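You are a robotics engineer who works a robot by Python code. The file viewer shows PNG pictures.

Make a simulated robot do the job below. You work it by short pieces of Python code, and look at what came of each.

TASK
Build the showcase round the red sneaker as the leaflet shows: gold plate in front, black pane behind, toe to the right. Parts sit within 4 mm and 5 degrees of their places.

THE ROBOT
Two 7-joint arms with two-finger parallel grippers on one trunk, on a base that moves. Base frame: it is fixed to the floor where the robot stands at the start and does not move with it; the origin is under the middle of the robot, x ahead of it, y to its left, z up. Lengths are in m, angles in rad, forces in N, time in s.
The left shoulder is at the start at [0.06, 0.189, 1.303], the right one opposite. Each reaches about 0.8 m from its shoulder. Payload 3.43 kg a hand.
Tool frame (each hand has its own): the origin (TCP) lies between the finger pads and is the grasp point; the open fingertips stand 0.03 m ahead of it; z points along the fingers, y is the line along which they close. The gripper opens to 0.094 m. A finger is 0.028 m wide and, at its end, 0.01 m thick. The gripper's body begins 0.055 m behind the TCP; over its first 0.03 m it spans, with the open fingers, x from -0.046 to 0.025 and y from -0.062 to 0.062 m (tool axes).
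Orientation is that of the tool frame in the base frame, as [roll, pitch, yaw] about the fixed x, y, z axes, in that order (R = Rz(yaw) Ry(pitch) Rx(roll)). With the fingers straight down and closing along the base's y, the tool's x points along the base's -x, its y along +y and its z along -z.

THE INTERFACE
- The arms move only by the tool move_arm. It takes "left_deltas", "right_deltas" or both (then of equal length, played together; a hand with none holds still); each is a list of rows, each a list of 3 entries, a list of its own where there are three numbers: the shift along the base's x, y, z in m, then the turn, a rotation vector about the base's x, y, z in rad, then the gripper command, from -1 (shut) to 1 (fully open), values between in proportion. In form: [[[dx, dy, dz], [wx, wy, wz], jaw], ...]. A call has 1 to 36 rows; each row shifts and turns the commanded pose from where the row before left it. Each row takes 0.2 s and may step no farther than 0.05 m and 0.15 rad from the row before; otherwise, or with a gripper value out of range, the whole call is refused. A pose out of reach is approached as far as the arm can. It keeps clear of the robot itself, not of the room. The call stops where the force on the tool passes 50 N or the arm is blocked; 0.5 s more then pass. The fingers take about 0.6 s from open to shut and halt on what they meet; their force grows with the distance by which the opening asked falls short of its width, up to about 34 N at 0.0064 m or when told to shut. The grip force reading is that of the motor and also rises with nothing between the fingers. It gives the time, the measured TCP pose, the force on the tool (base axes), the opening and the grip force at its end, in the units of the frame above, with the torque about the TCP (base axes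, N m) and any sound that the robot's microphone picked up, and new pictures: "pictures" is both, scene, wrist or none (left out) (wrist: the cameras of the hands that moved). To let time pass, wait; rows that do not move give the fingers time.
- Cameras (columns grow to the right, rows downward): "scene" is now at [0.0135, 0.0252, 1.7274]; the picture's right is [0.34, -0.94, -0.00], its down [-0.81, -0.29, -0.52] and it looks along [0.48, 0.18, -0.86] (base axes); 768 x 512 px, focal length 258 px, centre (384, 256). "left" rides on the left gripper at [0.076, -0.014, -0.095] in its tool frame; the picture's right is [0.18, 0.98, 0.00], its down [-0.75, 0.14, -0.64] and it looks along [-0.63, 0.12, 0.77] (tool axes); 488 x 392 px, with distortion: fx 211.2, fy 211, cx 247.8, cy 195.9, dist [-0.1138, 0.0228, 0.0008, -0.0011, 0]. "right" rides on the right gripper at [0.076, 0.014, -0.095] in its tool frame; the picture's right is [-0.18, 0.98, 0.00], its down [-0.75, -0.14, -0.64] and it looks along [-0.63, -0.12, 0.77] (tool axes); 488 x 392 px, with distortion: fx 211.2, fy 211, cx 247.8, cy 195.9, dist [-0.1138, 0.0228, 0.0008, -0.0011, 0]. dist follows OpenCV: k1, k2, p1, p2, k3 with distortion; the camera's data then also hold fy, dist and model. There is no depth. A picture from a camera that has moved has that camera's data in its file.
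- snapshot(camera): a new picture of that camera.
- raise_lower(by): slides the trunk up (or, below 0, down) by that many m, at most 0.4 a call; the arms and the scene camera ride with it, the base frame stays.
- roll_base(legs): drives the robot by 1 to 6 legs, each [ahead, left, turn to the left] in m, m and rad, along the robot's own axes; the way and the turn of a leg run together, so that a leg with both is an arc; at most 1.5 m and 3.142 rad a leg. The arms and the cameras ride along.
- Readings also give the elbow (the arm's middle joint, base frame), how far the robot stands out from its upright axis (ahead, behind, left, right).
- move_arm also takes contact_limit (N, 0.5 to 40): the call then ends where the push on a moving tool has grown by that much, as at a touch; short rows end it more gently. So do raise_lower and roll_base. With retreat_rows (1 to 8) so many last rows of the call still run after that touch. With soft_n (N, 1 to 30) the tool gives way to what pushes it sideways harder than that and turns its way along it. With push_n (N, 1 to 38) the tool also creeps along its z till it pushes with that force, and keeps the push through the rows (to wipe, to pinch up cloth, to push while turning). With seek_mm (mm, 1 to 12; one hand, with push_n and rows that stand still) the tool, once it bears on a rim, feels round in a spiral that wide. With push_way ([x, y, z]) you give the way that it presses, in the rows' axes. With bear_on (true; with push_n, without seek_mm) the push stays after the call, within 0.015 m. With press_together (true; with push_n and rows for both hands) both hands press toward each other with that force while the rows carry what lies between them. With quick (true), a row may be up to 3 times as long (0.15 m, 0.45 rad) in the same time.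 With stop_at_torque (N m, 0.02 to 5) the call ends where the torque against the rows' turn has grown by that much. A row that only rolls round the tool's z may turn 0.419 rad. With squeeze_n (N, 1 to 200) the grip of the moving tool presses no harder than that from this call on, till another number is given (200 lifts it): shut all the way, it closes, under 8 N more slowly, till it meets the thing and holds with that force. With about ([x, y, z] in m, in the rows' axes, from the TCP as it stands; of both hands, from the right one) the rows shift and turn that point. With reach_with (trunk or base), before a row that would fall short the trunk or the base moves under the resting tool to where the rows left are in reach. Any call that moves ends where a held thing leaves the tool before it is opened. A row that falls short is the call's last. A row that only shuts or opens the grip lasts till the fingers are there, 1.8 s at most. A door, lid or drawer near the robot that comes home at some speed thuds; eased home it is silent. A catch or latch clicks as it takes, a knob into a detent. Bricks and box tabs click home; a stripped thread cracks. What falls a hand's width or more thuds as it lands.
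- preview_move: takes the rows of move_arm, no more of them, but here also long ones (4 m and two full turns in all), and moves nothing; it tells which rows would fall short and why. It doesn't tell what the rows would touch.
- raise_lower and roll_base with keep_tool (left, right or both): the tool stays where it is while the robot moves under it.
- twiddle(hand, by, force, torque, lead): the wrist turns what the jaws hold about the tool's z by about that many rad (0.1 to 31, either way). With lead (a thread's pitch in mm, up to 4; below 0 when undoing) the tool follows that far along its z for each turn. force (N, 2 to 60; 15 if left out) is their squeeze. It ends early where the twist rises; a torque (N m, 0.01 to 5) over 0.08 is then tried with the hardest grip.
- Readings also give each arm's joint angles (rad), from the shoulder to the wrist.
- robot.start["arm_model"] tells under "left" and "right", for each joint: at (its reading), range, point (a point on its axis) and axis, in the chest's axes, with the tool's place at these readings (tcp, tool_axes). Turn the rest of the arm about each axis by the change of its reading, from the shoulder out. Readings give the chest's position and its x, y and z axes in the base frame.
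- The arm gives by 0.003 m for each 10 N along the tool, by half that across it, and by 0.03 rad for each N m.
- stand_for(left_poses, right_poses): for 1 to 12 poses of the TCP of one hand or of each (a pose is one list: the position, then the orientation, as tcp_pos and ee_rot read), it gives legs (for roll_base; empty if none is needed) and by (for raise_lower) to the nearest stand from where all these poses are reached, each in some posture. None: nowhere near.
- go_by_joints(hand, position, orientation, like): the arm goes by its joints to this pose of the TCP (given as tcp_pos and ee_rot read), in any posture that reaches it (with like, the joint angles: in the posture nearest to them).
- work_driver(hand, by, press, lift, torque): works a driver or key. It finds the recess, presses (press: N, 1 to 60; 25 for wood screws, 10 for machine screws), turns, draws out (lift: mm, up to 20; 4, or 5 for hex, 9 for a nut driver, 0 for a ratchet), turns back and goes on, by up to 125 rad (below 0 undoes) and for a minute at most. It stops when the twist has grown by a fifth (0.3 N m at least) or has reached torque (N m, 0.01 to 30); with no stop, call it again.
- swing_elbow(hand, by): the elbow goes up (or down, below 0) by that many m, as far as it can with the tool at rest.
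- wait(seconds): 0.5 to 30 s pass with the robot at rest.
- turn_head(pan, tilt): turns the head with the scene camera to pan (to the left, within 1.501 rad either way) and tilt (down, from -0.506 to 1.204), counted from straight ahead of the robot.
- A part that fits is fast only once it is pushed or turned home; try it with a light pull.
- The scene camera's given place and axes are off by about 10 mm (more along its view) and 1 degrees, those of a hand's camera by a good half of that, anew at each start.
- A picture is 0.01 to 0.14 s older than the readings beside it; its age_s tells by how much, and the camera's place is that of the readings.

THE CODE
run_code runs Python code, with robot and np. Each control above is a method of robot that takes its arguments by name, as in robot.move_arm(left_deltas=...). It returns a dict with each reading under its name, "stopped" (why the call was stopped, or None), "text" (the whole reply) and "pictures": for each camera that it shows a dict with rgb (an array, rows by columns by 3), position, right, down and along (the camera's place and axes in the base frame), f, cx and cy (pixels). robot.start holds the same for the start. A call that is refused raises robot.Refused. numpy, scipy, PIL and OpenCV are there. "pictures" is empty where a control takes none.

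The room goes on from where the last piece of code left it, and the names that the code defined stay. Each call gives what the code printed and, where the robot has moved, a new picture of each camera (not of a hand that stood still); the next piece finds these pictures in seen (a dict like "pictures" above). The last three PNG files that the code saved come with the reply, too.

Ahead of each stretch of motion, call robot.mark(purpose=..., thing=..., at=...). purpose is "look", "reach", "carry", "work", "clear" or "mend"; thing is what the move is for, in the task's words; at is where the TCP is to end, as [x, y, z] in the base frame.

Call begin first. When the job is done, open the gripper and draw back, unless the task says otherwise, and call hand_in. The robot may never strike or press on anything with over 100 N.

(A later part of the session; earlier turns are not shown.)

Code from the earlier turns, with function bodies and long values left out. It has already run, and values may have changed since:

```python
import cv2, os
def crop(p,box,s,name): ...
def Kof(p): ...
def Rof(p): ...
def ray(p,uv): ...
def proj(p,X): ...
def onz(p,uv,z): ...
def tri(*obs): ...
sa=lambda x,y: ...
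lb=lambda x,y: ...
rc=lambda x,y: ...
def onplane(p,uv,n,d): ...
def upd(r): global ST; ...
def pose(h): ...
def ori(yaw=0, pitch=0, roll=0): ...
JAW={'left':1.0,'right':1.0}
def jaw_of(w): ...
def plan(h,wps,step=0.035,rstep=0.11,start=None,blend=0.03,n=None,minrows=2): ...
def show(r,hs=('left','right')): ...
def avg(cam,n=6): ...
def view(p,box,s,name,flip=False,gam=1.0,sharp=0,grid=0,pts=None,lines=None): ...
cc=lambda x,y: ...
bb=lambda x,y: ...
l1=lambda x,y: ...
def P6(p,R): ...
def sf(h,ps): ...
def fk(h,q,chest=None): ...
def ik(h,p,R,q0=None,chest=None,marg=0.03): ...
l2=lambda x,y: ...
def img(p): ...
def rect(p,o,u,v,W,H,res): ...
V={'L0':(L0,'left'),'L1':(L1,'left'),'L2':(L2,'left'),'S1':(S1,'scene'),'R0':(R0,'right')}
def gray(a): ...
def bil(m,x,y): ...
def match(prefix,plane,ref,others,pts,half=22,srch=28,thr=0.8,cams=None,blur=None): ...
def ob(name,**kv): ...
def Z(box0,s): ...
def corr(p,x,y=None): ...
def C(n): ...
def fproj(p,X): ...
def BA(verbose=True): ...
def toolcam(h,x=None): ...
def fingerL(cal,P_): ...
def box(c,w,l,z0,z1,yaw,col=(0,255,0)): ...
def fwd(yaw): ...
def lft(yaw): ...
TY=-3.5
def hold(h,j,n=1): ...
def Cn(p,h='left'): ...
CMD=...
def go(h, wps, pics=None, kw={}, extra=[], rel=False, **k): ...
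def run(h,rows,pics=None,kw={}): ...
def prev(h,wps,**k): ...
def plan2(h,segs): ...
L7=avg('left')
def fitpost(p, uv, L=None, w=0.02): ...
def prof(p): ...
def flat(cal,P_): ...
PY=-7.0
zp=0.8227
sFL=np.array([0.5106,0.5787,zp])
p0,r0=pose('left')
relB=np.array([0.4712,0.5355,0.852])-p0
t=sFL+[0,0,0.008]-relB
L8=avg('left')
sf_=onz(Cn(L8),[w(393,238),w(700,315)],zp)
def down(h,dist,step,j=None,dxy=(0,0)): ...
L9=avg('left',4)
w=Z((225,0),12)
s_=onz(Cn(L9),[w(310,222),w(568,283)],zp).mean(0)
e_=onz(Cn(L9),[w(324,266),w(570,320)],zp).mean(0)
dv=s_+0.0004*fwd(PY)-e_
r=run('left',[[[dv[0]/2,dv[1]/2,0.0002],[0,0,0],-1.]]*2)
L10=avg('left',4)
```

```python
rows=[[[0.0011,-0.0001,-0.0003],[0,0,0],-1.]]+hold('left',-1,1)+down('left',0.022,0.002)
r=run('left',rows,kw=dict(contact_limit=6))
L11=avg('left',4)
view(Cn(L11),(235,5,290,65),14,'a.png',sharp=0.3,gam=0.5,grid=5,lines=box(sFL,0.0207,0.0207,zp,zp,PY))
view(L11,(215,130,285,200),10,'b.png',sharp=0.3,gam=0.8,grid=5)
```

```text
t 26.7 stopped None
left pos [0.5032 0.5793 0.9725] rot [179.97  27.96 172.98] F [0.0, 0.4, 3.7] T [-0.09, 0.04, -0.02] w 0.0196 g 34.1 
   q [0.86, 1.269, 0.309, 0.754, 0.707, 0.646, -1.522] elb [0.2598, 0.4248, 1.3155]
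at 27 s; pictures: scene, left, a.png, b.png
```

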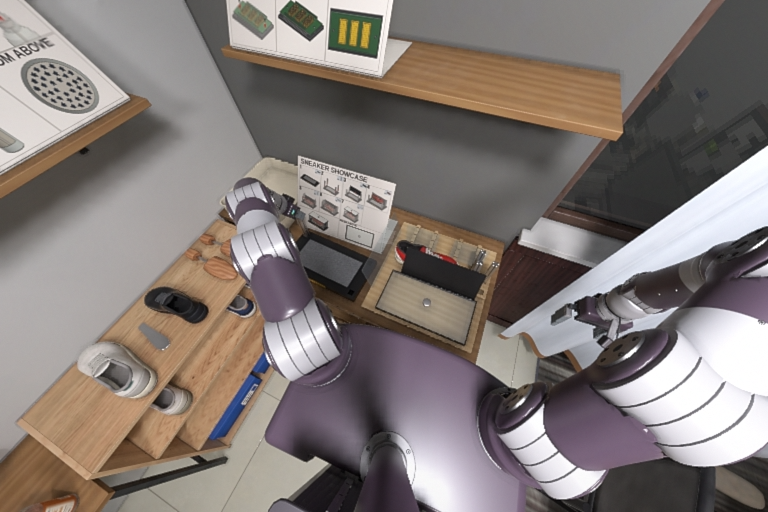

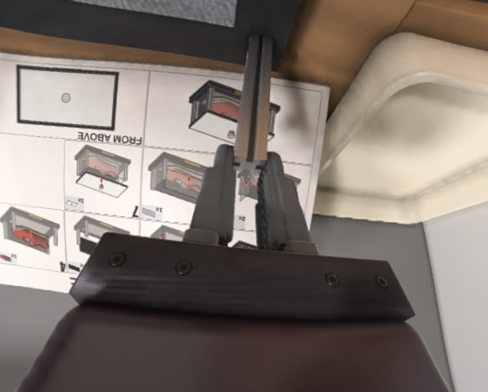

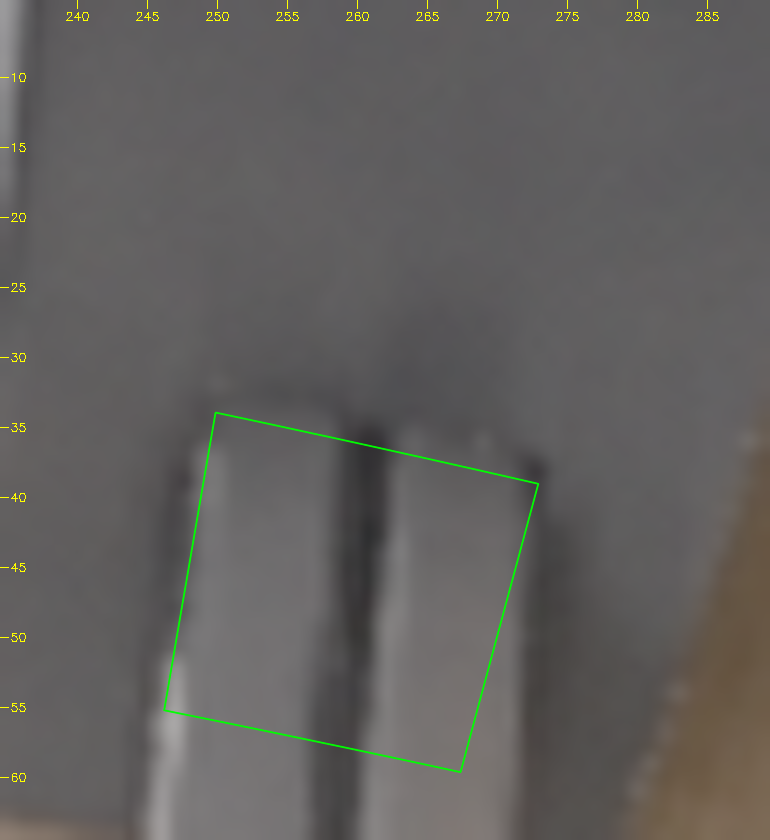

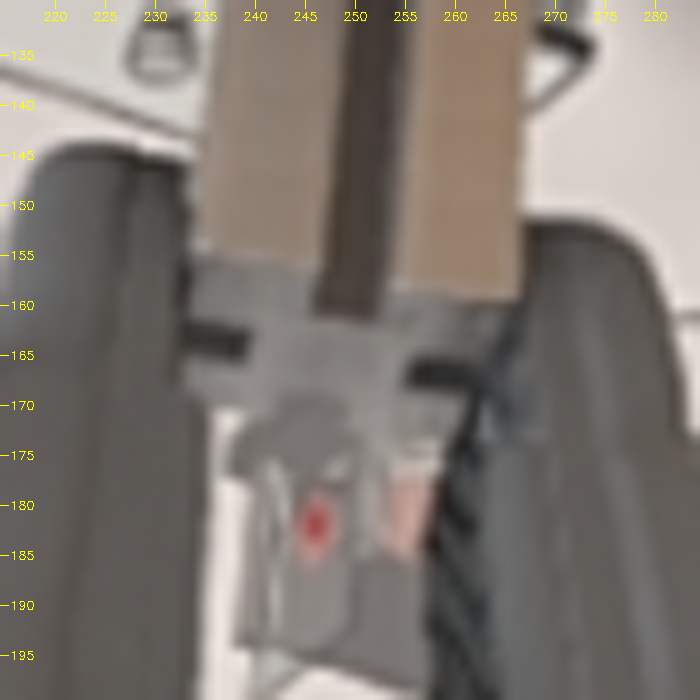

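```python
robot.mark(purpose='work',thing='first post',at=[0.503,0.579,0.968])
r=run('left',down('left',0.012,0.0015),kw=dict(contact_limit=18))
print(r['text'])
L12=avg('left',4)
view(Cn(L12),(215,10,295,200),6,'a.png',sharp=0.3,gam=0.6,grid=5,lines=box(sFL,0.0207,0.0207,zp,zp,PY))
```

```text
t 28.9 stopped stopped in row 8 (left hand): the force on the tool changed by as much as was asked; the commanded pose now lies on the row's line, as far along as the tool got
left pos [0.5041 0.5801 0.9727] rot [-179.97   28.19  172.98] F [-1.0, -1.8, 3.6] T [-0.13, 0.05, -0.02] w 0.0197 g 33.9 
   q [0.862, 1.281, 0.3, 0.742, 0.705, 0.654, -1.517] elb [0.2603, 0.4265, 1.3156]
time_s: 28.9
left_tcp_pos: [0.5041, 0.5801, 0.9727]
left_ee_rot: [-3.141, 0.492, 3.019]
left_contact_force: [-1.0, -1.8, 3.6]
left_torque: [-0.13, 0.05, -0.02]
left_width: 0.0197
left_grasp_force: 33.9
left_joint angles: [0.862, 1.281, 0.3, 0.742, 0.705, 0.654, -1.517]
left_elbow: [0.2603, 0.4265, 1.3156]
right_tcp_pos: [0.3657, -0.3757, 1.064]
right_ee_rot: [-3.139, -0.001, 3.14]
right_contact_force: [0.0, 0.7, 1.0]
right_torque: [0.0, 0.0, -0.01]
right_width: 0.0941
right_grasp_force: 0.1
right_joint angles: [0.55, 0.466, 0.508, 1.778, -0.002, 0.387, -0.548]
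right_elbow: [0.2496, -0.3056, 1.5079]
left joints allow a turn about the tool's z of: [1.571, -4.538]
trunk travel left (down, up): [-0.877, 0.113]
robot x, y, heading: [0.0024, 0.0027, 0.003]
stands out: [0.532, 0.23, 0.64, 0.438]
chest position: [0.0009, 0.0003, 1.3039]
chest axes: [[1.0, 0.0, -0.0011], [0.0, 1.0, 0.0], [0.0011, 0.0, 1.0]]
head pan, tilt: [0.347, 1.028]
stopped in row 8 (left hand): the force on the tool changed by as much as was asked; the commanded pose now lies on the row's line, as far along as the tool got
at 29 s; pictures: scene, a.png
```

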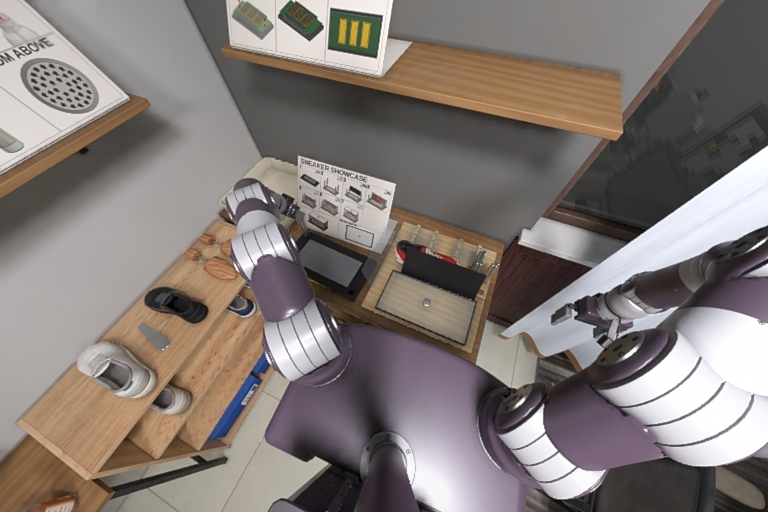

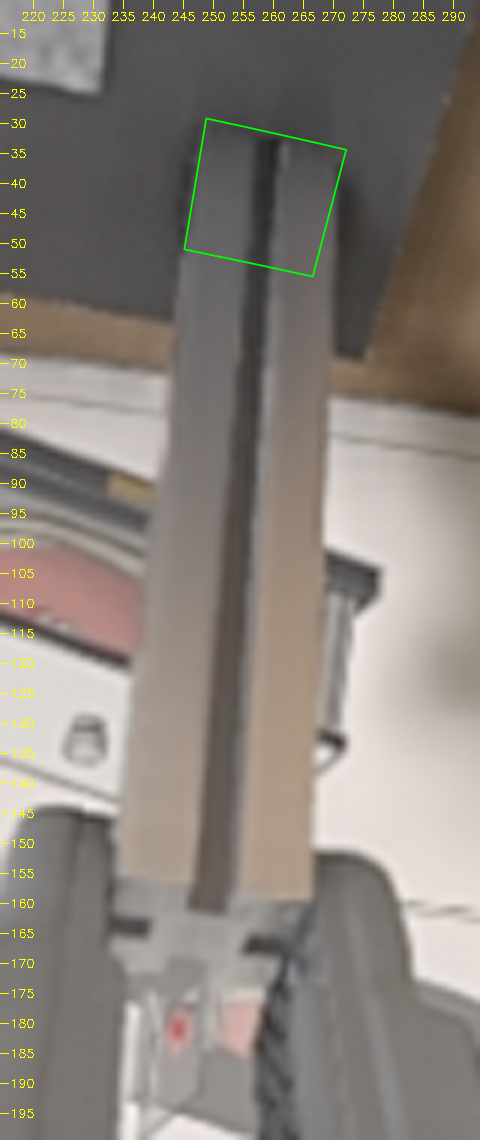

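```python
r=run('left',[[[0,0,0.001],[0,0,0],-1.]]*6+hold('left',-1,2),kw=dict(contact_limit=7))
L13=avg('left',4)
view(Cn(L13),(215,10,295,200),6,'a.png',sharp=0.3,gam=0.6,grid=5,lines=box(sFL,0.0207,0.0207,zp,zp,PY))
```

```text
t 30.6 stopped None
left pos [0.5047 0.5809 0.9745] rot [179.91  28.36 172.98] F [-0.3, -1.0, -0.6] T [-0.15, 0.07, 0.02] w 0.0196 g 33.2 
   q [0.862, 1.264, 0.309, 0.752, 0.709, 0.651, -1.522] elb [0.2616, 0.4255, 1.3169]
left_mean force [-0.38, -1.23, -0.98]
right_mean force [0.18, -0.04, -0.23]
at 31 s; pictures: scene, a.png
```

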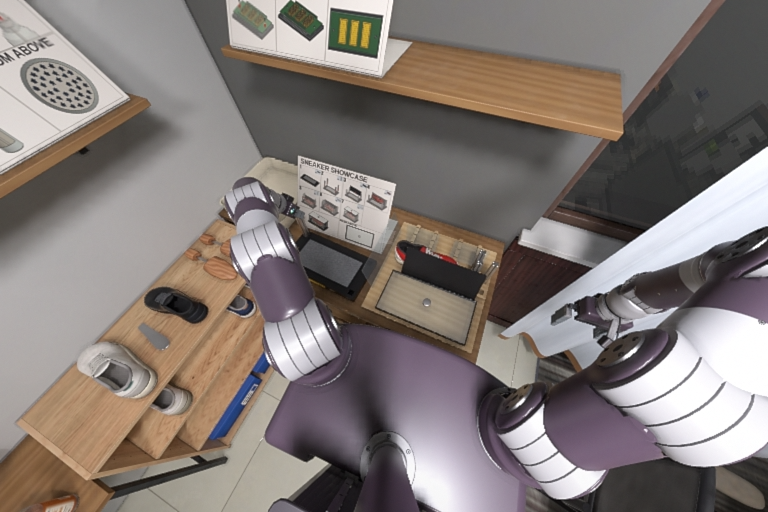

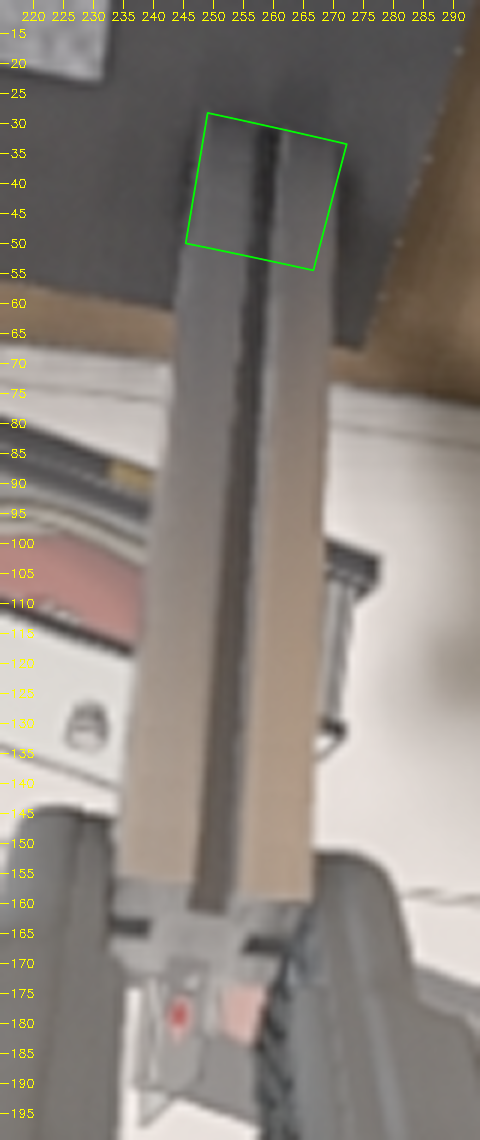

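```python
robot.mark(purpose='work',thing='first post',at=[0.504,0.58,0.972])
r=run('left',down('left',0.0065,0.0022)+hold('left',-1,1))
FL_seat=pose('left')
robot.mark(purpose='clear',thing='first post',at=[0.48,0.575,1.02])
p0=CMD['left'][0];zt=ori(PY,28).apply([0,0,1])
JO=jaw_of(0.034)
r=run('left',hold('left',JO,1)+plan('left',[(p0-0.045*zt,ori(PY,28),JO)],start=CMD['left'],n=2)[:0])
pB=np.array([0.5540,-0.1752,0.951]);gB=pB-0.008*fwd(TY)+[0,0,0.006];ztT=ori(TY,28).apply([0,0,1])
robot.mark(purpose='reach',thing='second post',at=gB.tolist())
r=go('left',[(p0-0.05*zt,ori(PY,28),JO),([0.47,0.45,1.05],None,None),([0.50,-0.11,1.05],ori(TY,28),None),(gB-0.05*ztT,None,None)],step=0.042)
L14=avg('left');S14=avg('scene')
view(Cn(L14),(190,40,320,220),6,'a.png',sharp=0.5,gam=0.8,grid=10,lines=box(pB,0.02,0.02,0.818,0.951,TY))
view(Cn(S14,'scene'),(270,190,385,305),9,'b.png',sharp=0.5,gam=0.7,grid=10,lines=box(sFL,0.02,0.02,zp,0.95,PY))
```

```text
t 31.6 stopped None
left pos [0.504  0.5806 0.9714] rot [179.91  28.36 172.98] F [-0.2, -1.9, 4.4] T [-0.24, 0.13, 0.0] w 0.0196 g 34.4 
   q [0.862, 1.286, 0.298, 0.737, 0.703, 0.654, -1.517] elb [0.263, 0.4254, 1.3129]
t 32.8 stopped None
left pos [0.5042 0.5822 0.9727] rot [-179.91   28.02  173.09] F [0.7, -1.3, -0.2] T [0.02, 0.0, -0.01] w 0.0345 g 0.0 
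   q [0.86, 1.285, 0.295, 0.737, 0.695, 0.66, -1.506] elb [0.263, 0.4254, 1.3129]
left_mean force [0.09, -0.22, -0.12]
right_mean force [0.1, -0.22, -0.2]
t 38.2 stopped None
left pos [ 0.5221 -0.1715  0.9992] rot [179.85  28.3  176.36] F [0.4, 0.4, 0.4] T [0.05, 0.02, -0.02] w 0.0345 g 0.1 
   q [-0.773, 1.018, 0.543, 0.815, 2.419, -0.489, -1.833] elb [0.2696, -0.0152, 1.3492]
at 38 s; pictures: scene, left, a.png, b.png
```

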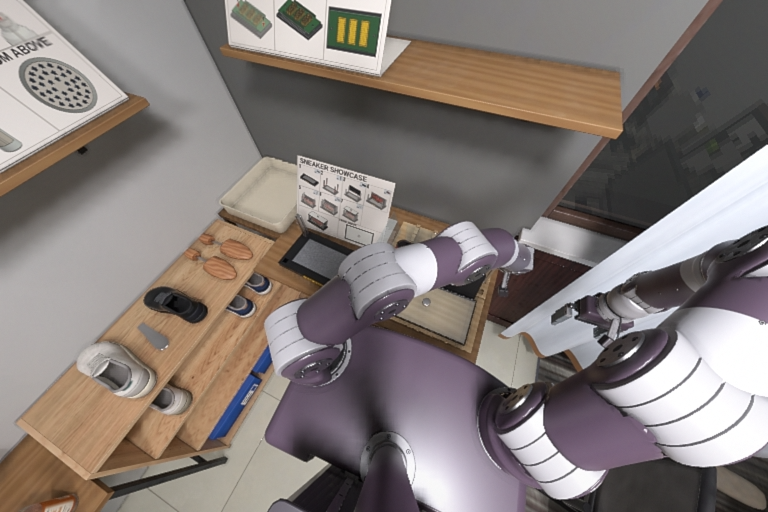

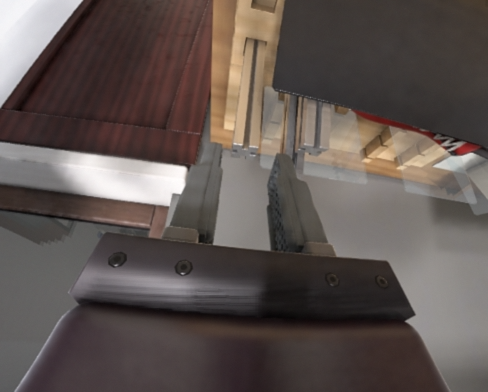

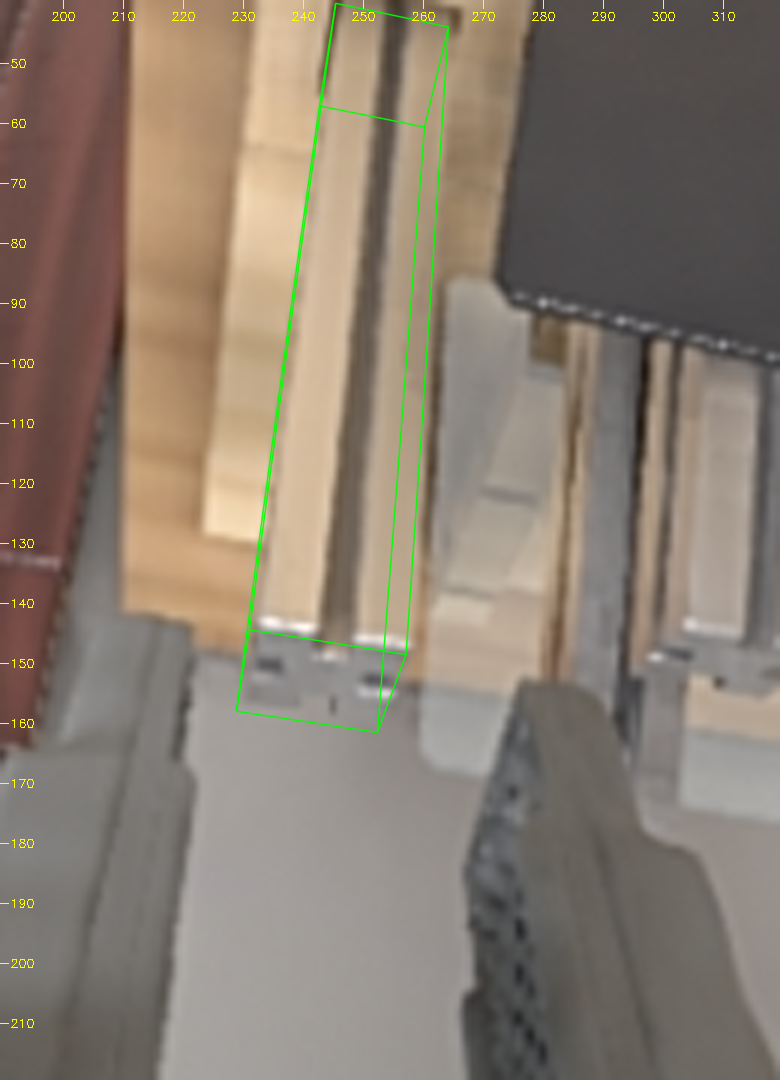

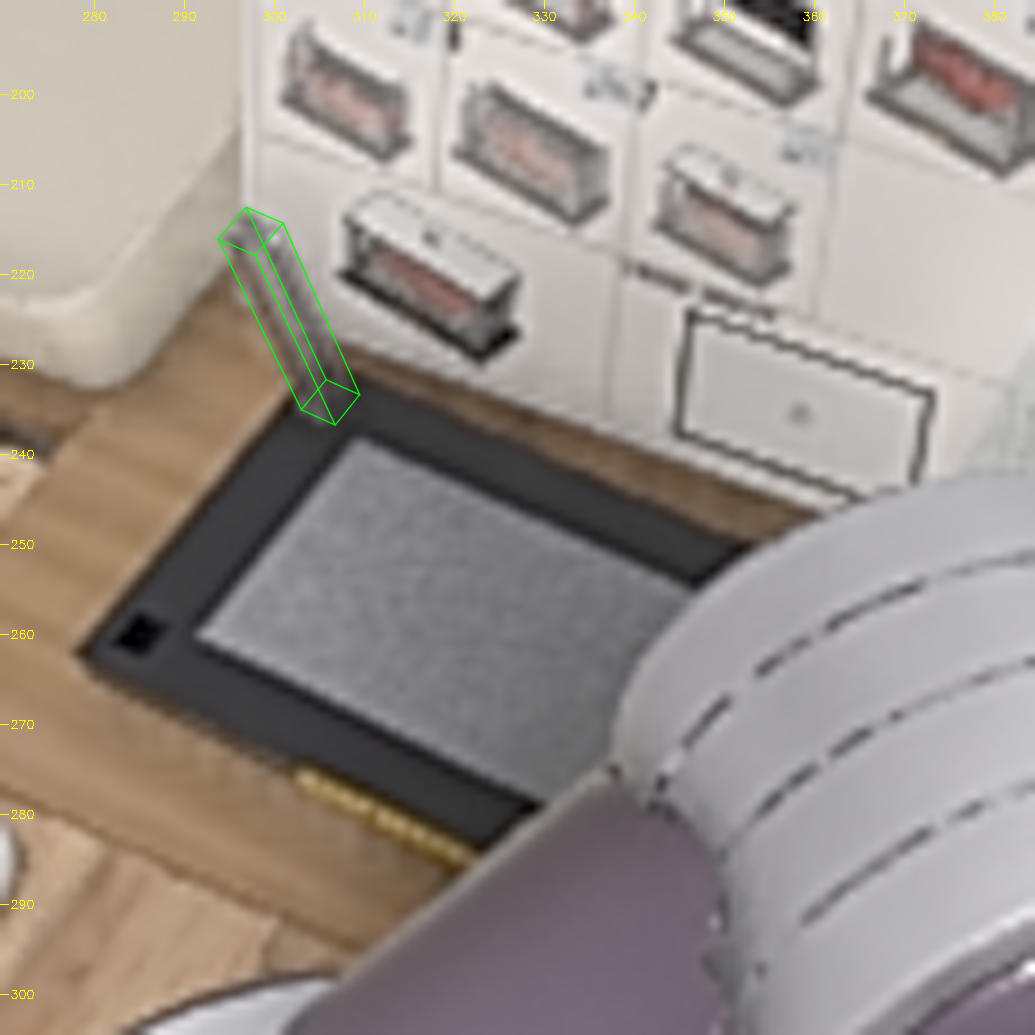

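```python
X,e_=tri((C('L3'),(237,152.7)),(Cn(L14),(243.3,151.3)));print(X,e_,onz(Cn(L14),(243.3,151.3),0.950))
print('C',onz(Cn(L14),(310.3,150.5),0.950))
pB=onz(Cn(L14),(243.3,151.3),0.950)
gB=pB-0.008*fwd(TY)+[0,0,0.006]
r=go('left',[(gB+[0,-0.0005,0],ori(TY,28),JO)],rel=True,step=0.02)
print(gB)
L15=avg('left',4)
view(Cn(L15),(190,20,320,240),5,'a.png',sharp=0.5,gam=0.8,grid=10,lines=box(pB,0.02,0.02,0.818,0.950,TY))
```

```text
[ 0.5376 -0.1751  0.9603] [array([ 0. , -0.6]), array([-0.1,  0.9])] [ 0.5522 -0.1747  0.95  ]
C [ 0.5393 -0.1246  0.95  ]
t 39.4 stopped None
left pos [ 0.5428 -0.1754  0.9548] rot [179.74  27.73 176.64] F [-0.4, 0.1, -0.1] T [-0.01, 0.02, -0.05] w 0.0345 g 0.0 
   q [-0.747, 1.265, 0.396, 0.675, 2.485, -0.51, -1.922] elb [0.2859, -0.0221, 1.2987]
[ 0.5442 -0.1742  0.956 ]
at 39 s; pictures: scene, left, a.png
```

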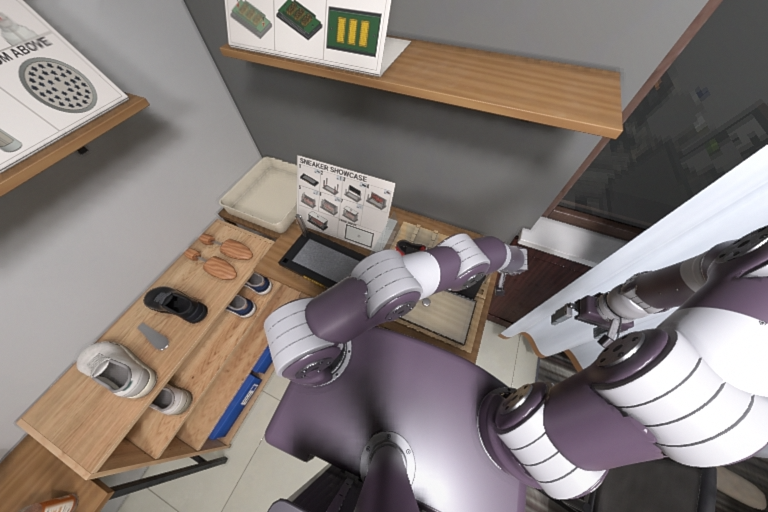

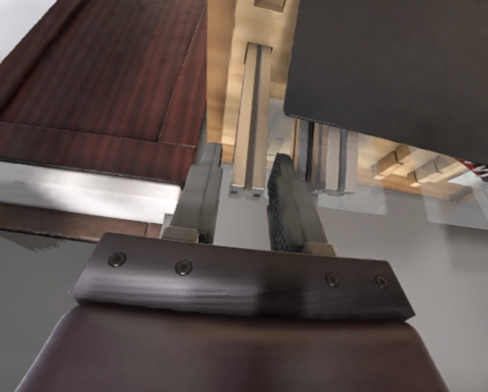

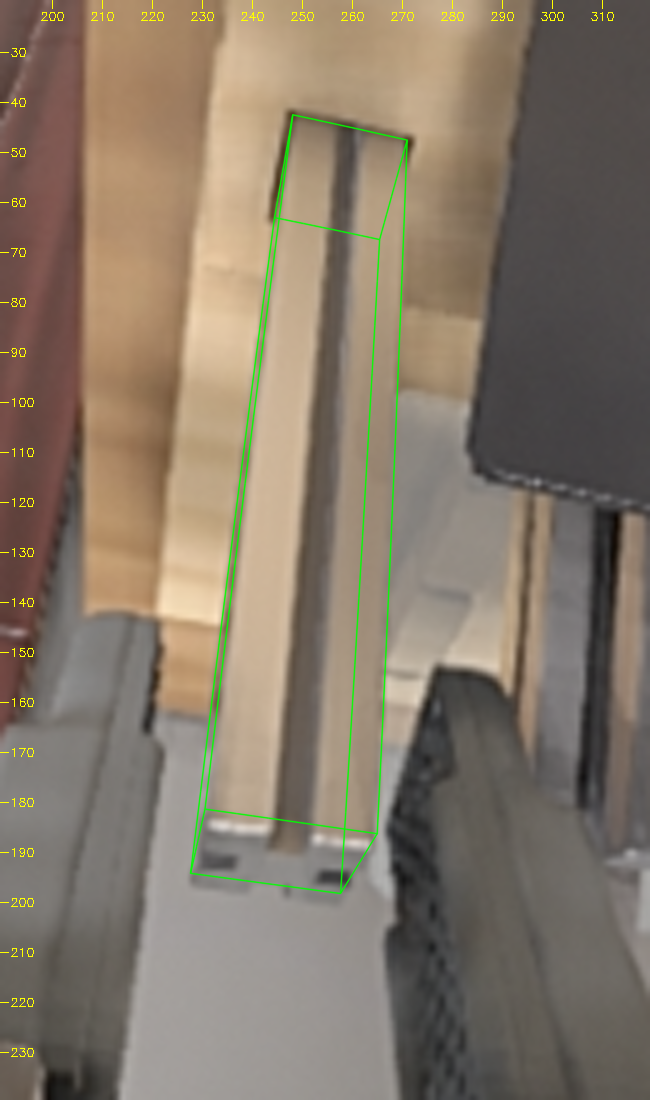

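```python
r=run('left',[[[0,0.0005,0.0008],[0,0,0],jaw_of(0.027)]]+hold('left',-1,2))
L16=avg('left',2)
robot.mark(purpose='carry',thing='second post',at=[0.357,0.597,0.955])
r=run('left',[[[0,0,0.003],[0,0,0],-1.]]*9,kw=dict(contact_limit=8))
L17=avg('left',3)
view(L16,(200,10,310,220),5,'a.png',sharp=0.5,gam=0.8,grid=10)
view(L17,(200,10,310,220),5,'b.png',sharp=0.5,gam=0.8,grid=10)
```

```text
t 41.3 stopped None
left pos [ 0.5431 -0.1751  0.9549] rot [179.62  27.73 176.59] F [-0.3, -0.3, 0.2] T [-0.03, -0.04, -0.02] w 0.0195 g 34.2 
   q [-0.745, 1.267, 0.393, 0.677, 2.489, -0.513, -1.927] elb [0.2859, -0.0221, 1.2987]
left_mean force [0.11, 0.05, 0.17]
right_mean force [-0.02, -0.16, 0.06]
t 43.6 stopped None
left pos [ 0.5429 -0.1742  0.984 ] rot [179.62  27.67 176.64] F [0.6, -0.1, -1.1] T [0.02, 0.01, 0.01] w 0.0195 g 33.9 
   q [-0.745, 1.175, 0.407, 0.745, 2.501, -0.52, -1.939] elb [0.2853, -0.0182, 1.3281]
at 44 s; pictures: scene, left, a.png, b.png
```

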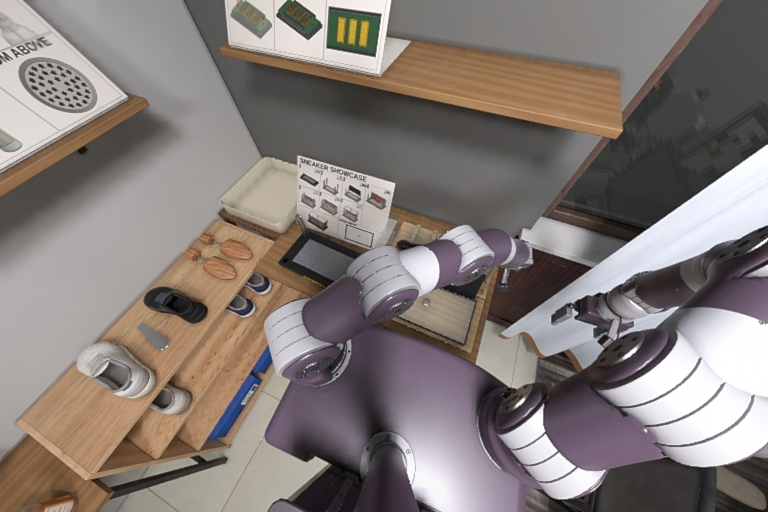

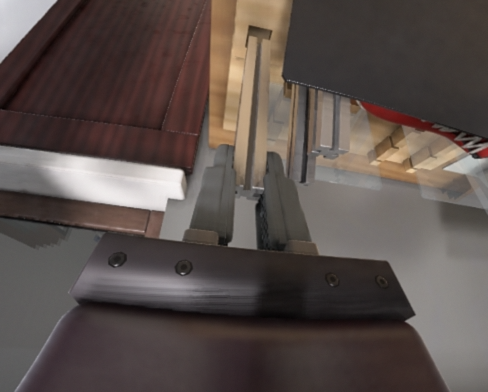

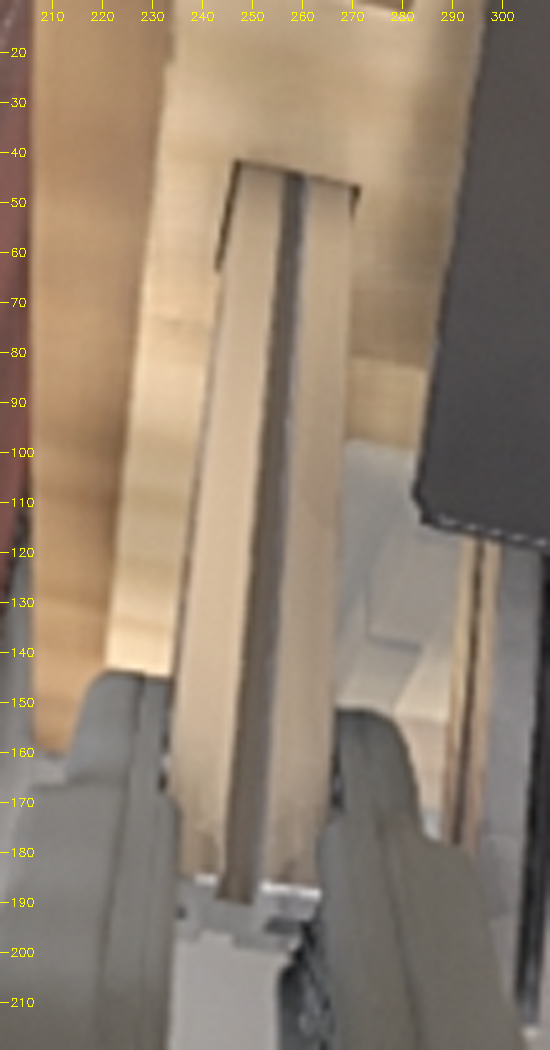

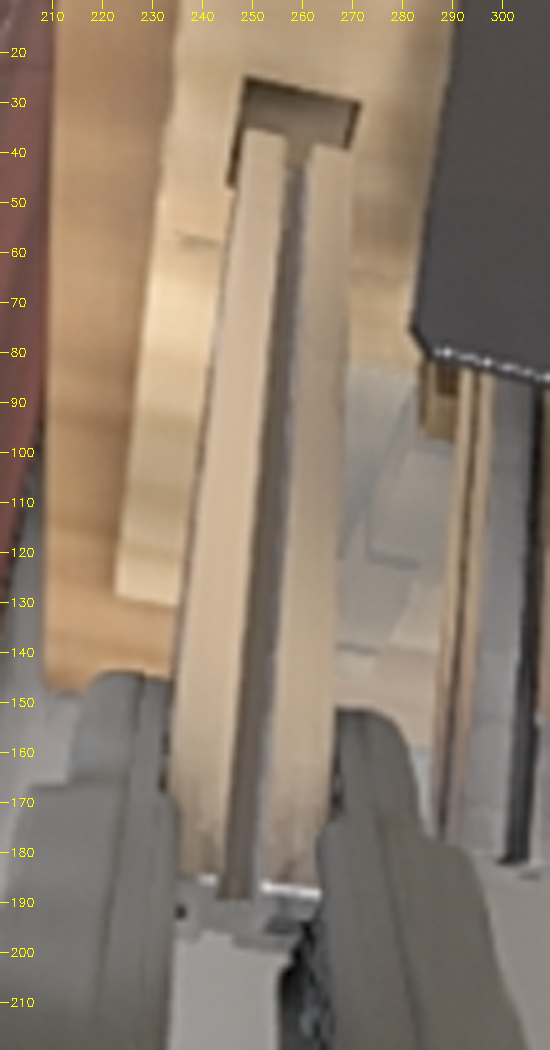

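```python
SK={'FL':sFL}
SK['FR']=sFL-0.3115*lft(PY);SK['NL']=sFL-0.145*fwd(PY);SK['NR']=SK['FR']-0.145*fwd(PY);print(SK)
g0=CMD['left'][0]
look2=SK['NL']+[-0.04,-0.04,0.18]
WP=[(g0+[-0.004,-0.006,0.07],None),([0.50,-0.165,1.125],None),([0.42,0.05,1.125],None),([0.37,0.33,1.12],ori(PY,28)),(look2,None)]
prev('left',WP+[(SK['NL']+[-0.009,0,0.16],None),(SK['NL']+[-0.009,0,0.125],None)],step=0.04)
r=go('left',WP,step=0.033)
L18=avg('left');V['L18']=(L18,'left')
LN=[]
for n in SK: LN+=box(SK[n],0.0207,0.0207,zp,zp,PY)
view(Cn(L18),(200,0,370,210),6,'a.png',sharp=0.5,gam=0.6,grid=10,lines=LN)
```

```text
{'FL': array([0.5106, 0.5787, 0.8227]), 'FR': array([0.4726, 0.2695, 0.8227]), 'NL': array([0.3667, 0.5964, 0.8227]), 'NR': array([0.3287, 0.2872, 0.8227])}
every row is in reach
t 51.6 stopped None
left pos [0.3255 0.5583 1.0007] rot [179.74  28.02 172.98] F [0.9, 0.5, -0.7] T [0.01, 0.01, 0.0] w 0.0195 g 33.6 
   q [1.152, 1.019, 0.087, 1.696, -1.913, -0.496, 0.721] elb [0.1767, 0.4569, 1.4255]
at 52 s; pictures: scene, left, a.png
```

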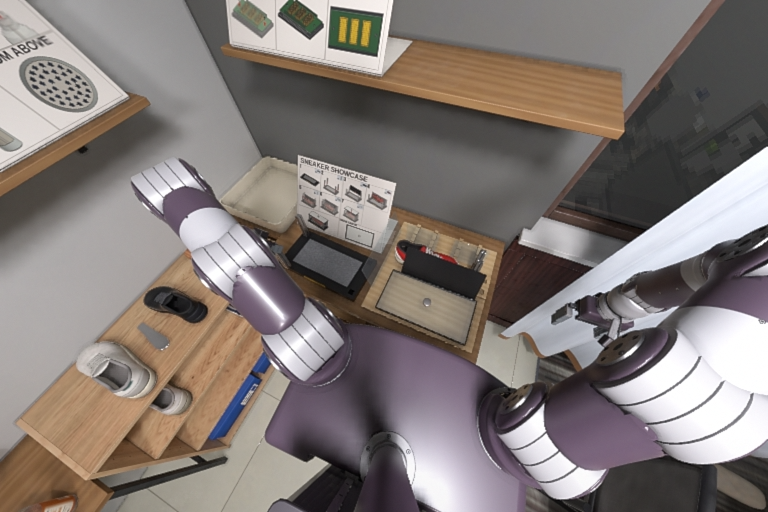

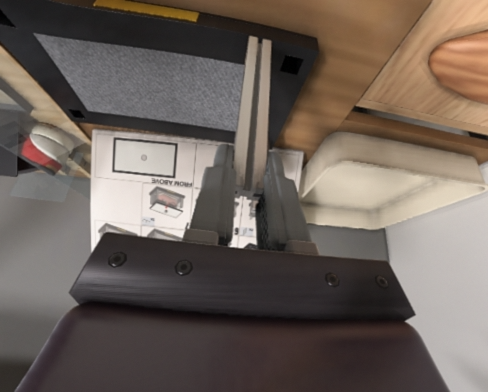

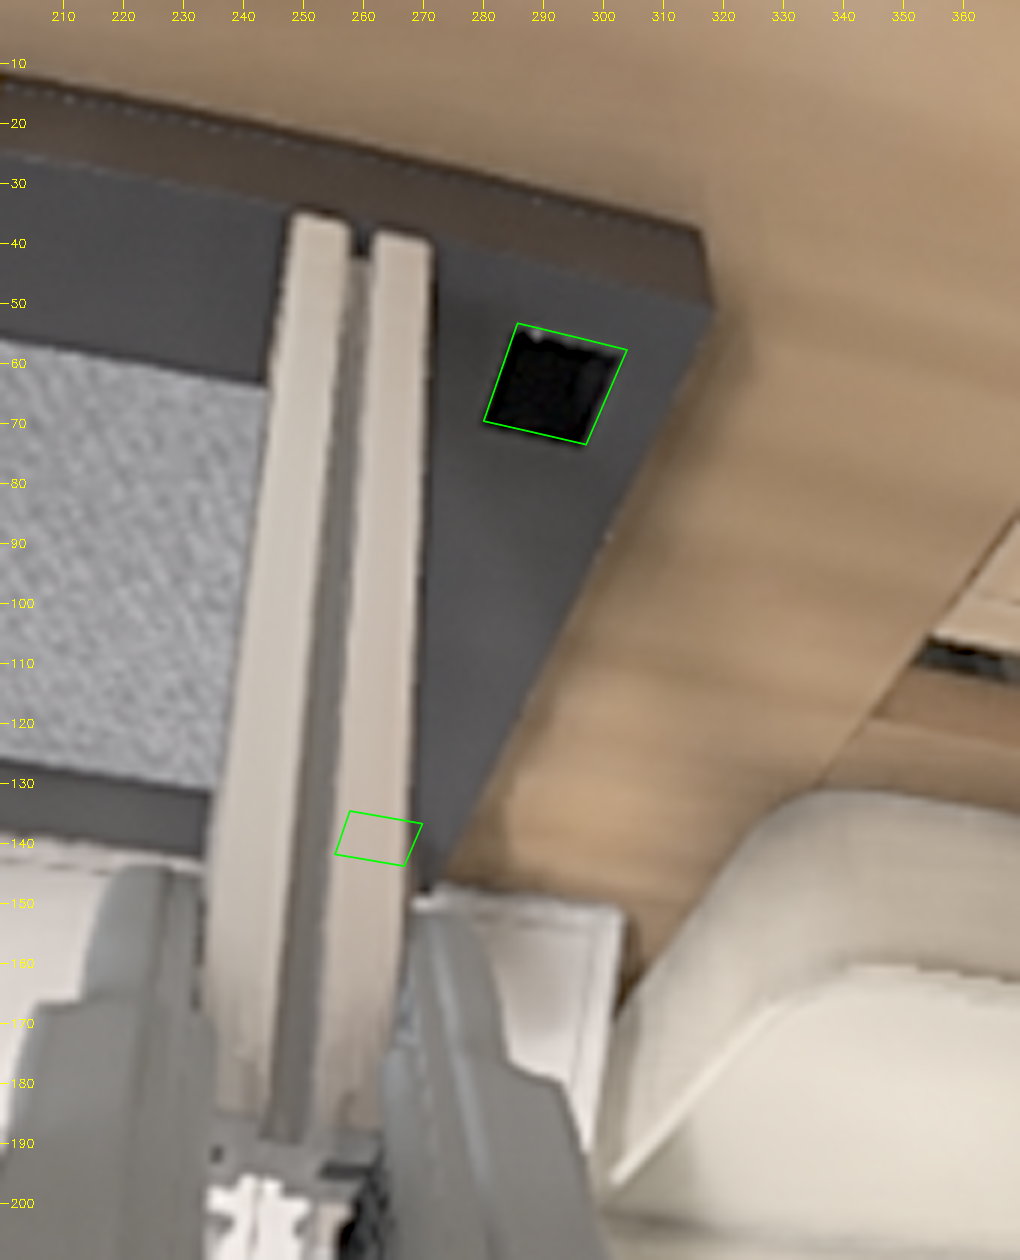

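```python
def edgefit(p,A,B,half=3.0,n=24,sign=0,t0=0.15,t1=0.85,ch=None):
    """subpixel edge points near the image segment A-B (max gradient across it)"""
    g=gray(img(p)) if ch is None else np.ascontiguousarray(ch(img(p)).astype(np.float32));A=np.array(A,float);B=np.array(B,float);d=(B-A)/np.linalg.norm(B-A);nn=np.array([-d[1],d[0]]);out=[]
    s=np.arange(-half-1,half+1.01,0.25)
    for t in np.linspace(t0,t1,n):
        P0=A+(B-A)*t;Q=(P0+s[:,None]*nn).astype(np.float32)
        v=cv2.remap(g,Q[:,0][None],Q[:,1][None],cv2.INTER_CUBIC)[0];gr=v[4:]-v[:-4];gs=s[2:-2]
        gr=np.abs(gr) if sign==0 else gr*sign
        k=int(np.argmax(gr));lo,hi=max(k-4,0),min(k+5,len(gr));ww=np.maximum(gr[lo:hi]-0.3*gr[k],0)
        if ww.sum()>0: out.append(P0+nn*(gs[lo:hi]@ww/ww.sum()))
    return np.array(out)
def socket(p,c,yaw,z,w=0.0207):
    f,l=fwd(yaw),lft(yaw);res=[]
    for a_,b_ in ((-f,l),(f,l),(-l,f),(l,f)):
        E=edgefit(p,proj(p,c+a_*w/2-b_*w/2),proj(p,c+a_*w/2+b_*w/2),half=2.5)
        res.append(np.median((onz(p,E,z)-c)@(f if abs(a_@f)>.5 else l)))
    res=np.array(res);return c+f*res[:2].mean()+l*res[2:].mean(),np.round([res[1]-res[0],res[3]-res[2]],4)
c18=Cn(L18)
sNL,ww=socket(c18,SK['NL'],PY,zp);print(sNL,ww,socket(Cn(L7),sFL,PY,zp),socket(c18,SK['FR'],PY,zp))
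p0,r0=pose('left')
v_=Z((200,0),6)
def foot(p,uv,z,yaw):
    E=onz(p,uv,z);return E.mean(0)+0.01*fwd(yaw),np.linalg.norm(E[0]-E[1]),np.degrees(np.arctan2(*(E[1]-E[0])[[0,1]]))
ft,wd,yw=foot(c18,[v_(291,211),v_(432,239)],p0[2]-0.148,PY);relB=ft-p0;print(ft,wd,yw,relB)
t=sNL+[0,0,0.005]-relB
r=go('left',[(t+[-0.004,-0.004,0.008],ori(PY,28)),(t,None)],rel=True,step=0.018,blend=0.006)
print(t)
L19=avg('left')
view(Cn(L19),(232,15,292,70),15,'a.png',sharp=0.3,gam=0.5,grid=5,lines=box(sNL,0.0207,0.0207,zp,zp,PY))
```

```text
[0.368  0.5958 0.8227] [0.0205 0.0205] (array([0.5111, 0.5788, 0.8227]), array([0.0206, 0.0207])) (array([0.4745, 0.2673, 0.8227]), array([0.0189, 0.0203]))
[0.3336 0.5569 0.8527] 0.020915993329794918 5.709900098363542 [ 0.0081 -0.0014 -0.148 ]
t 53.0 stopped None
left pos [0.3597 0.5968 0.9744] rot [179.74  28.02 173.03] F [0.4, -1.4, -0.7] T [0.03, 0.01, 0.01] w 0.0195 g 33.9 
   q [1.119, 1.218, -0.012, 1.457, -2.114, -0.545, 0.986] elb [0.196, 0.4661, 1.3836]
[0.3599 0.5973 0.9757]
at 53 s; pictures: scene, left, a.png
```

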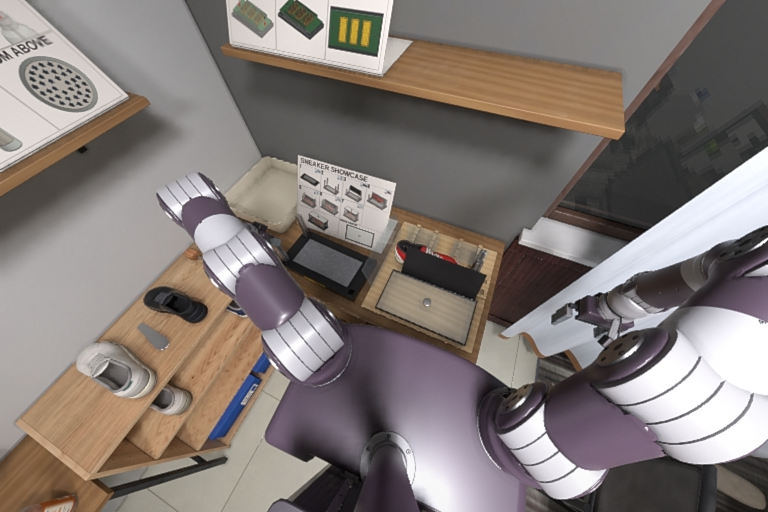

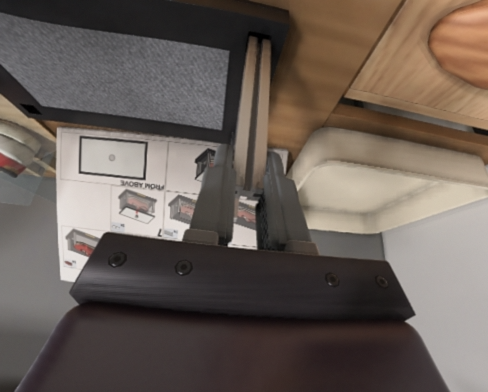

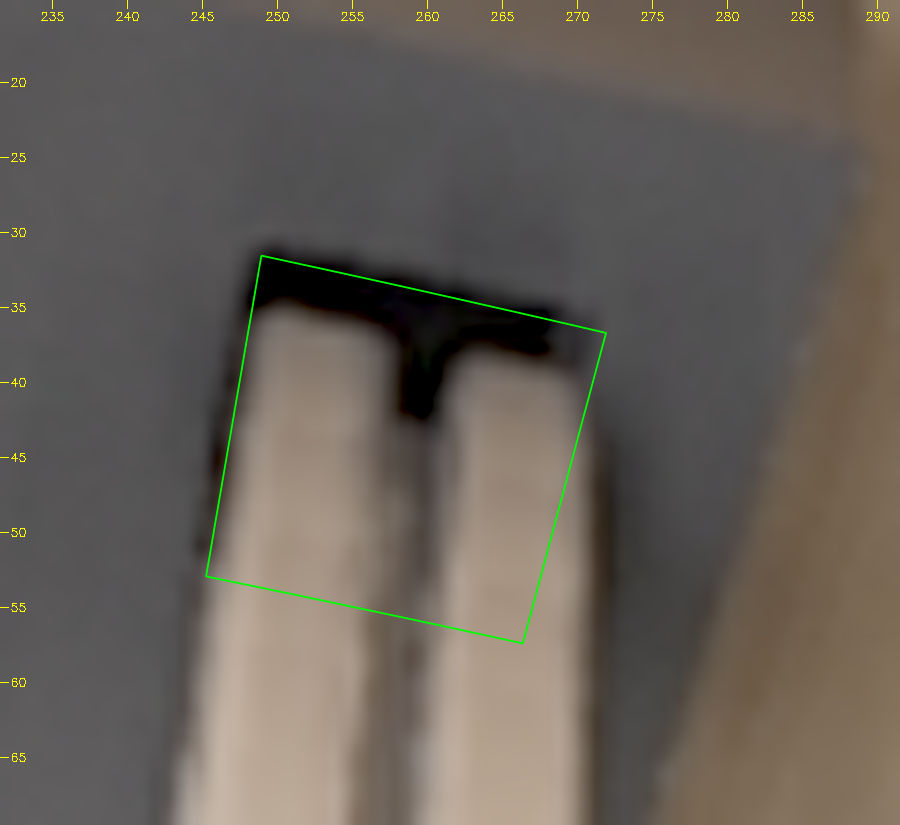

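```python
w=Z((232,15),15);c19=Cn(L19);p0,r0=pose('left')
s_=onz(c19,[w(254,241),w(598,316)],zp).mean(0);e_=onz(c19,[w(252,298),w(582,372)],p0[2]-0.148).mean(0)
dv=s_+0.0003*fwd(PY)-e_;print(s_,e_,dv)
rows=[[[dv[0],dv[1],-0.0008],[0,0,0],-1.]]+down('left',0.008,0.0016)+down('left',0.018,0.003)
r=run('left',rows,kw=dict(contact_limit=6))
L20=avg('left',4)
view(Cn(L20),(225,15,295,205),6,'a.png',sharp=0.3,gam=0.5,grid=5,lines=box(sNL,0.0207,0.0207,zp,zp,PY))
```

```text
[0.3569 0.5966 0.8227] [0.3582 0.5964 0.8264] [-0.001   0.0002 -0.0037]
t 54.5 stopped stopped in row 5 (left hand): the force on the tool changed by as much as was asked; the commanded pose now lies on the row's line, as far along as the tool got
left pos [0.3587 0.5973 0.9732] rot [180.02  28.19 173.03] F [0.6, -0.4, 0.8] T [0.02, -0.04, 0.0] w 0.0195 g 34.0 
   q [1.124, 1.222, -0.01, 1.452, -2.114, -0.55, 0.983] elb [0.1932, 0.468, 1.3795]
at 55 s; pictures: scene, a.png
```

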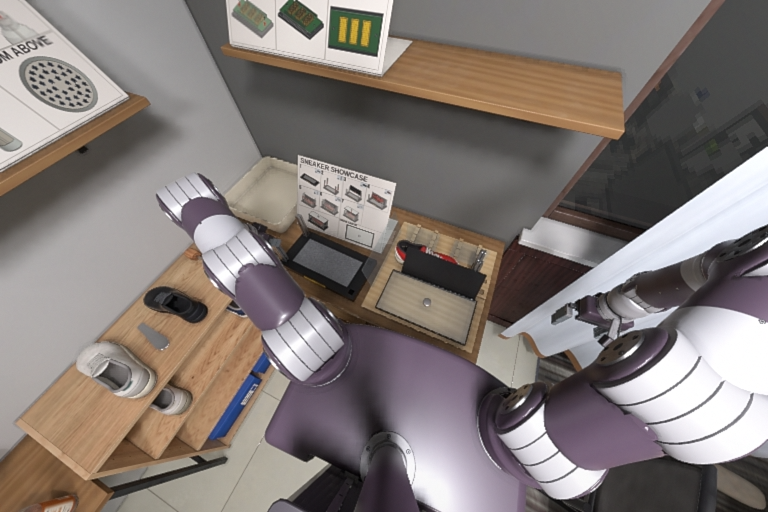

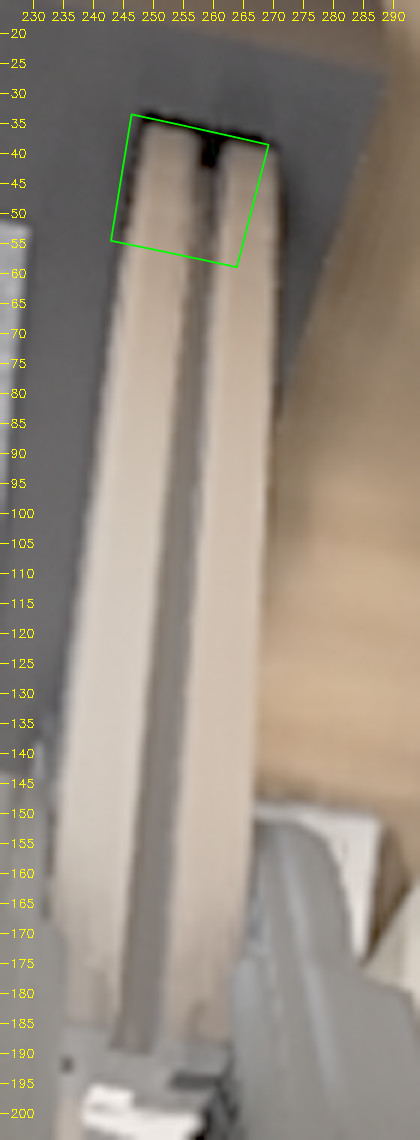

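```python
view(Cn(L20),(236,22,282,66),20,'a.png',sharp=0.0,gam=0.5,grid=5)
c20=Cn(L20)
def lineE(p,A,B,**k):
    E=edgefit(p,A,B,**k);return E
E=edgefit(c20,(246.5,33),(269,38),half=2,sign=-1,t0=.1,t1=.8);print(np.round(E[::4],1),((onz(c20,E,zp)-sNL)@fwd(PY)).mean())
E=edgefit(c20,(246.5,34),(243,54),half=2,sign=1,t0=.1,t1=.8);print(np.round(E[::4],1),((onz(c20,E,zp)-sNL)@lft(PY)).mean())
print(foot(c20,[w(252,298),w(582,372)],zp,PY)[0]-sNL)
```

```text
[[248.9  32.8]
 [251.6  33.5]
 [254.4  33.9]
 [257.1  34.7]
 [259.8  35.6]
 [262.6  35.9]] -0.011428842434831233
[[246.9  36.1]
 [246.2  38.5]
 [245.9  41. ]
 [244.9  43.3]
 [244.9  45.8]
 [244.8  48.3]] -0.009961783564224827
[0.0002 0.0014 0.    ]
at 55 s; pictures: a.png
```

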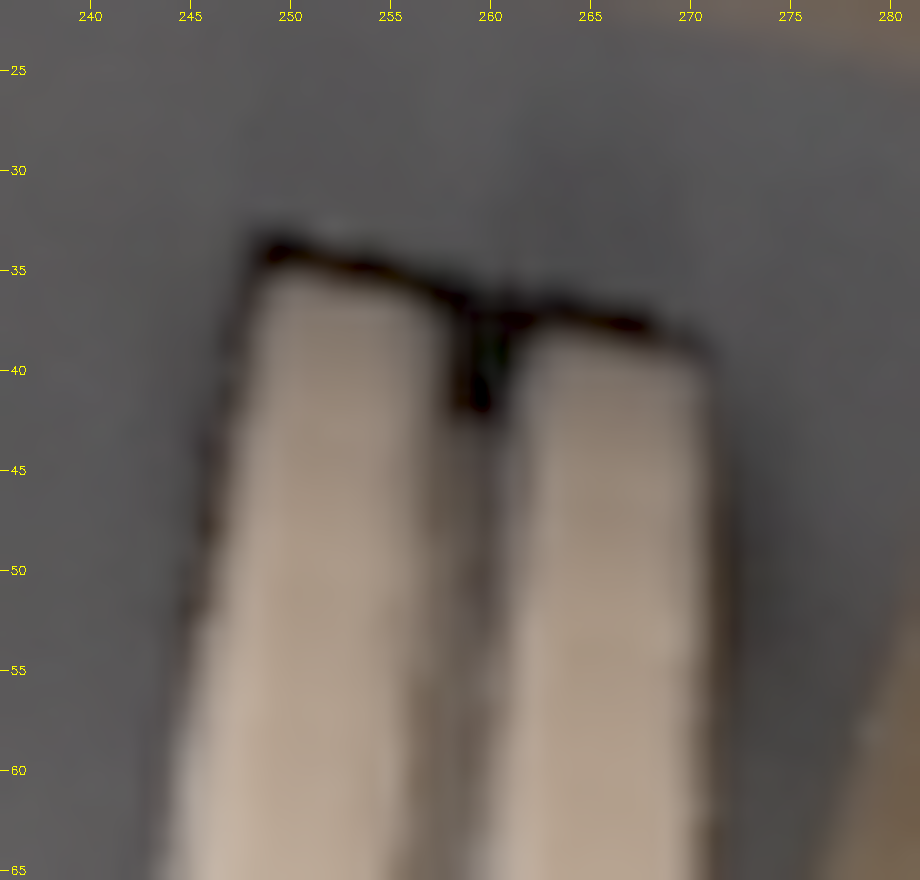

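```python
robot.mark(purpose='work',thing='second post',at=[0.358,0.597,0.955])
r=run('left',[[[-0.0008,-0.0005,0],[0,0,0],-1.]]+hold('left',-1,1))
r=run('left',hold('left',-1,6),kw=dict(push_n=15,seek_mm=3,push_way=[0,0,-1]))
print(r['text'].split('\n')[-2:])
L21=avg('left',4)
view(Cn(L21),(225,15,295,205),6,'a.png',sharp=0.3,gam=0.5,grid=5,lines=box(sNL,0.0207,0.0207,zp,zp,PY))
```

```text
t 55.0 stopped None
left pos [0.358  0.5973 0.9738] rot [179.85  28.25 173.03] F [0.4, 0.4, 0.6] T [0.08, -0.06, 0.02] w 0.0195 g 33.8 
   q [1.124, 1.218, -0.007, 1.457, -2.101, -0.546, 0.967] elb [0.1927, 0.4665, 1.379]
t 60.8 stopped stopped in row 6 (left hand): it sank and bears again, or is held from two sides; the commanded pose is now the measured one
left pos [0.3559 0.5967 0.9541] rot [179.74  28.07 172.8 ] F [-1.1, -1.4, 4.5] T [-0.1, 0.13, -0.02] w 0.0195 g 33.5 
   q [1.127, 1.267, 0.005, 1.414, -2.082, -0.541, 0.937] elb [0.1914, 0.4731, 1.3633]
left_mean force [0.33, 0.6, 6.2]
right_mean force [-0.05, -0.08, 0.11]
['head pan, tilt: [0.347, 1.028]', 'stopped in row 6 (left hand): it sank and bears again, or is held from two sides; the commanded pose is now the measured one']
at 61 s; pictures: scene, left, a.png
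```

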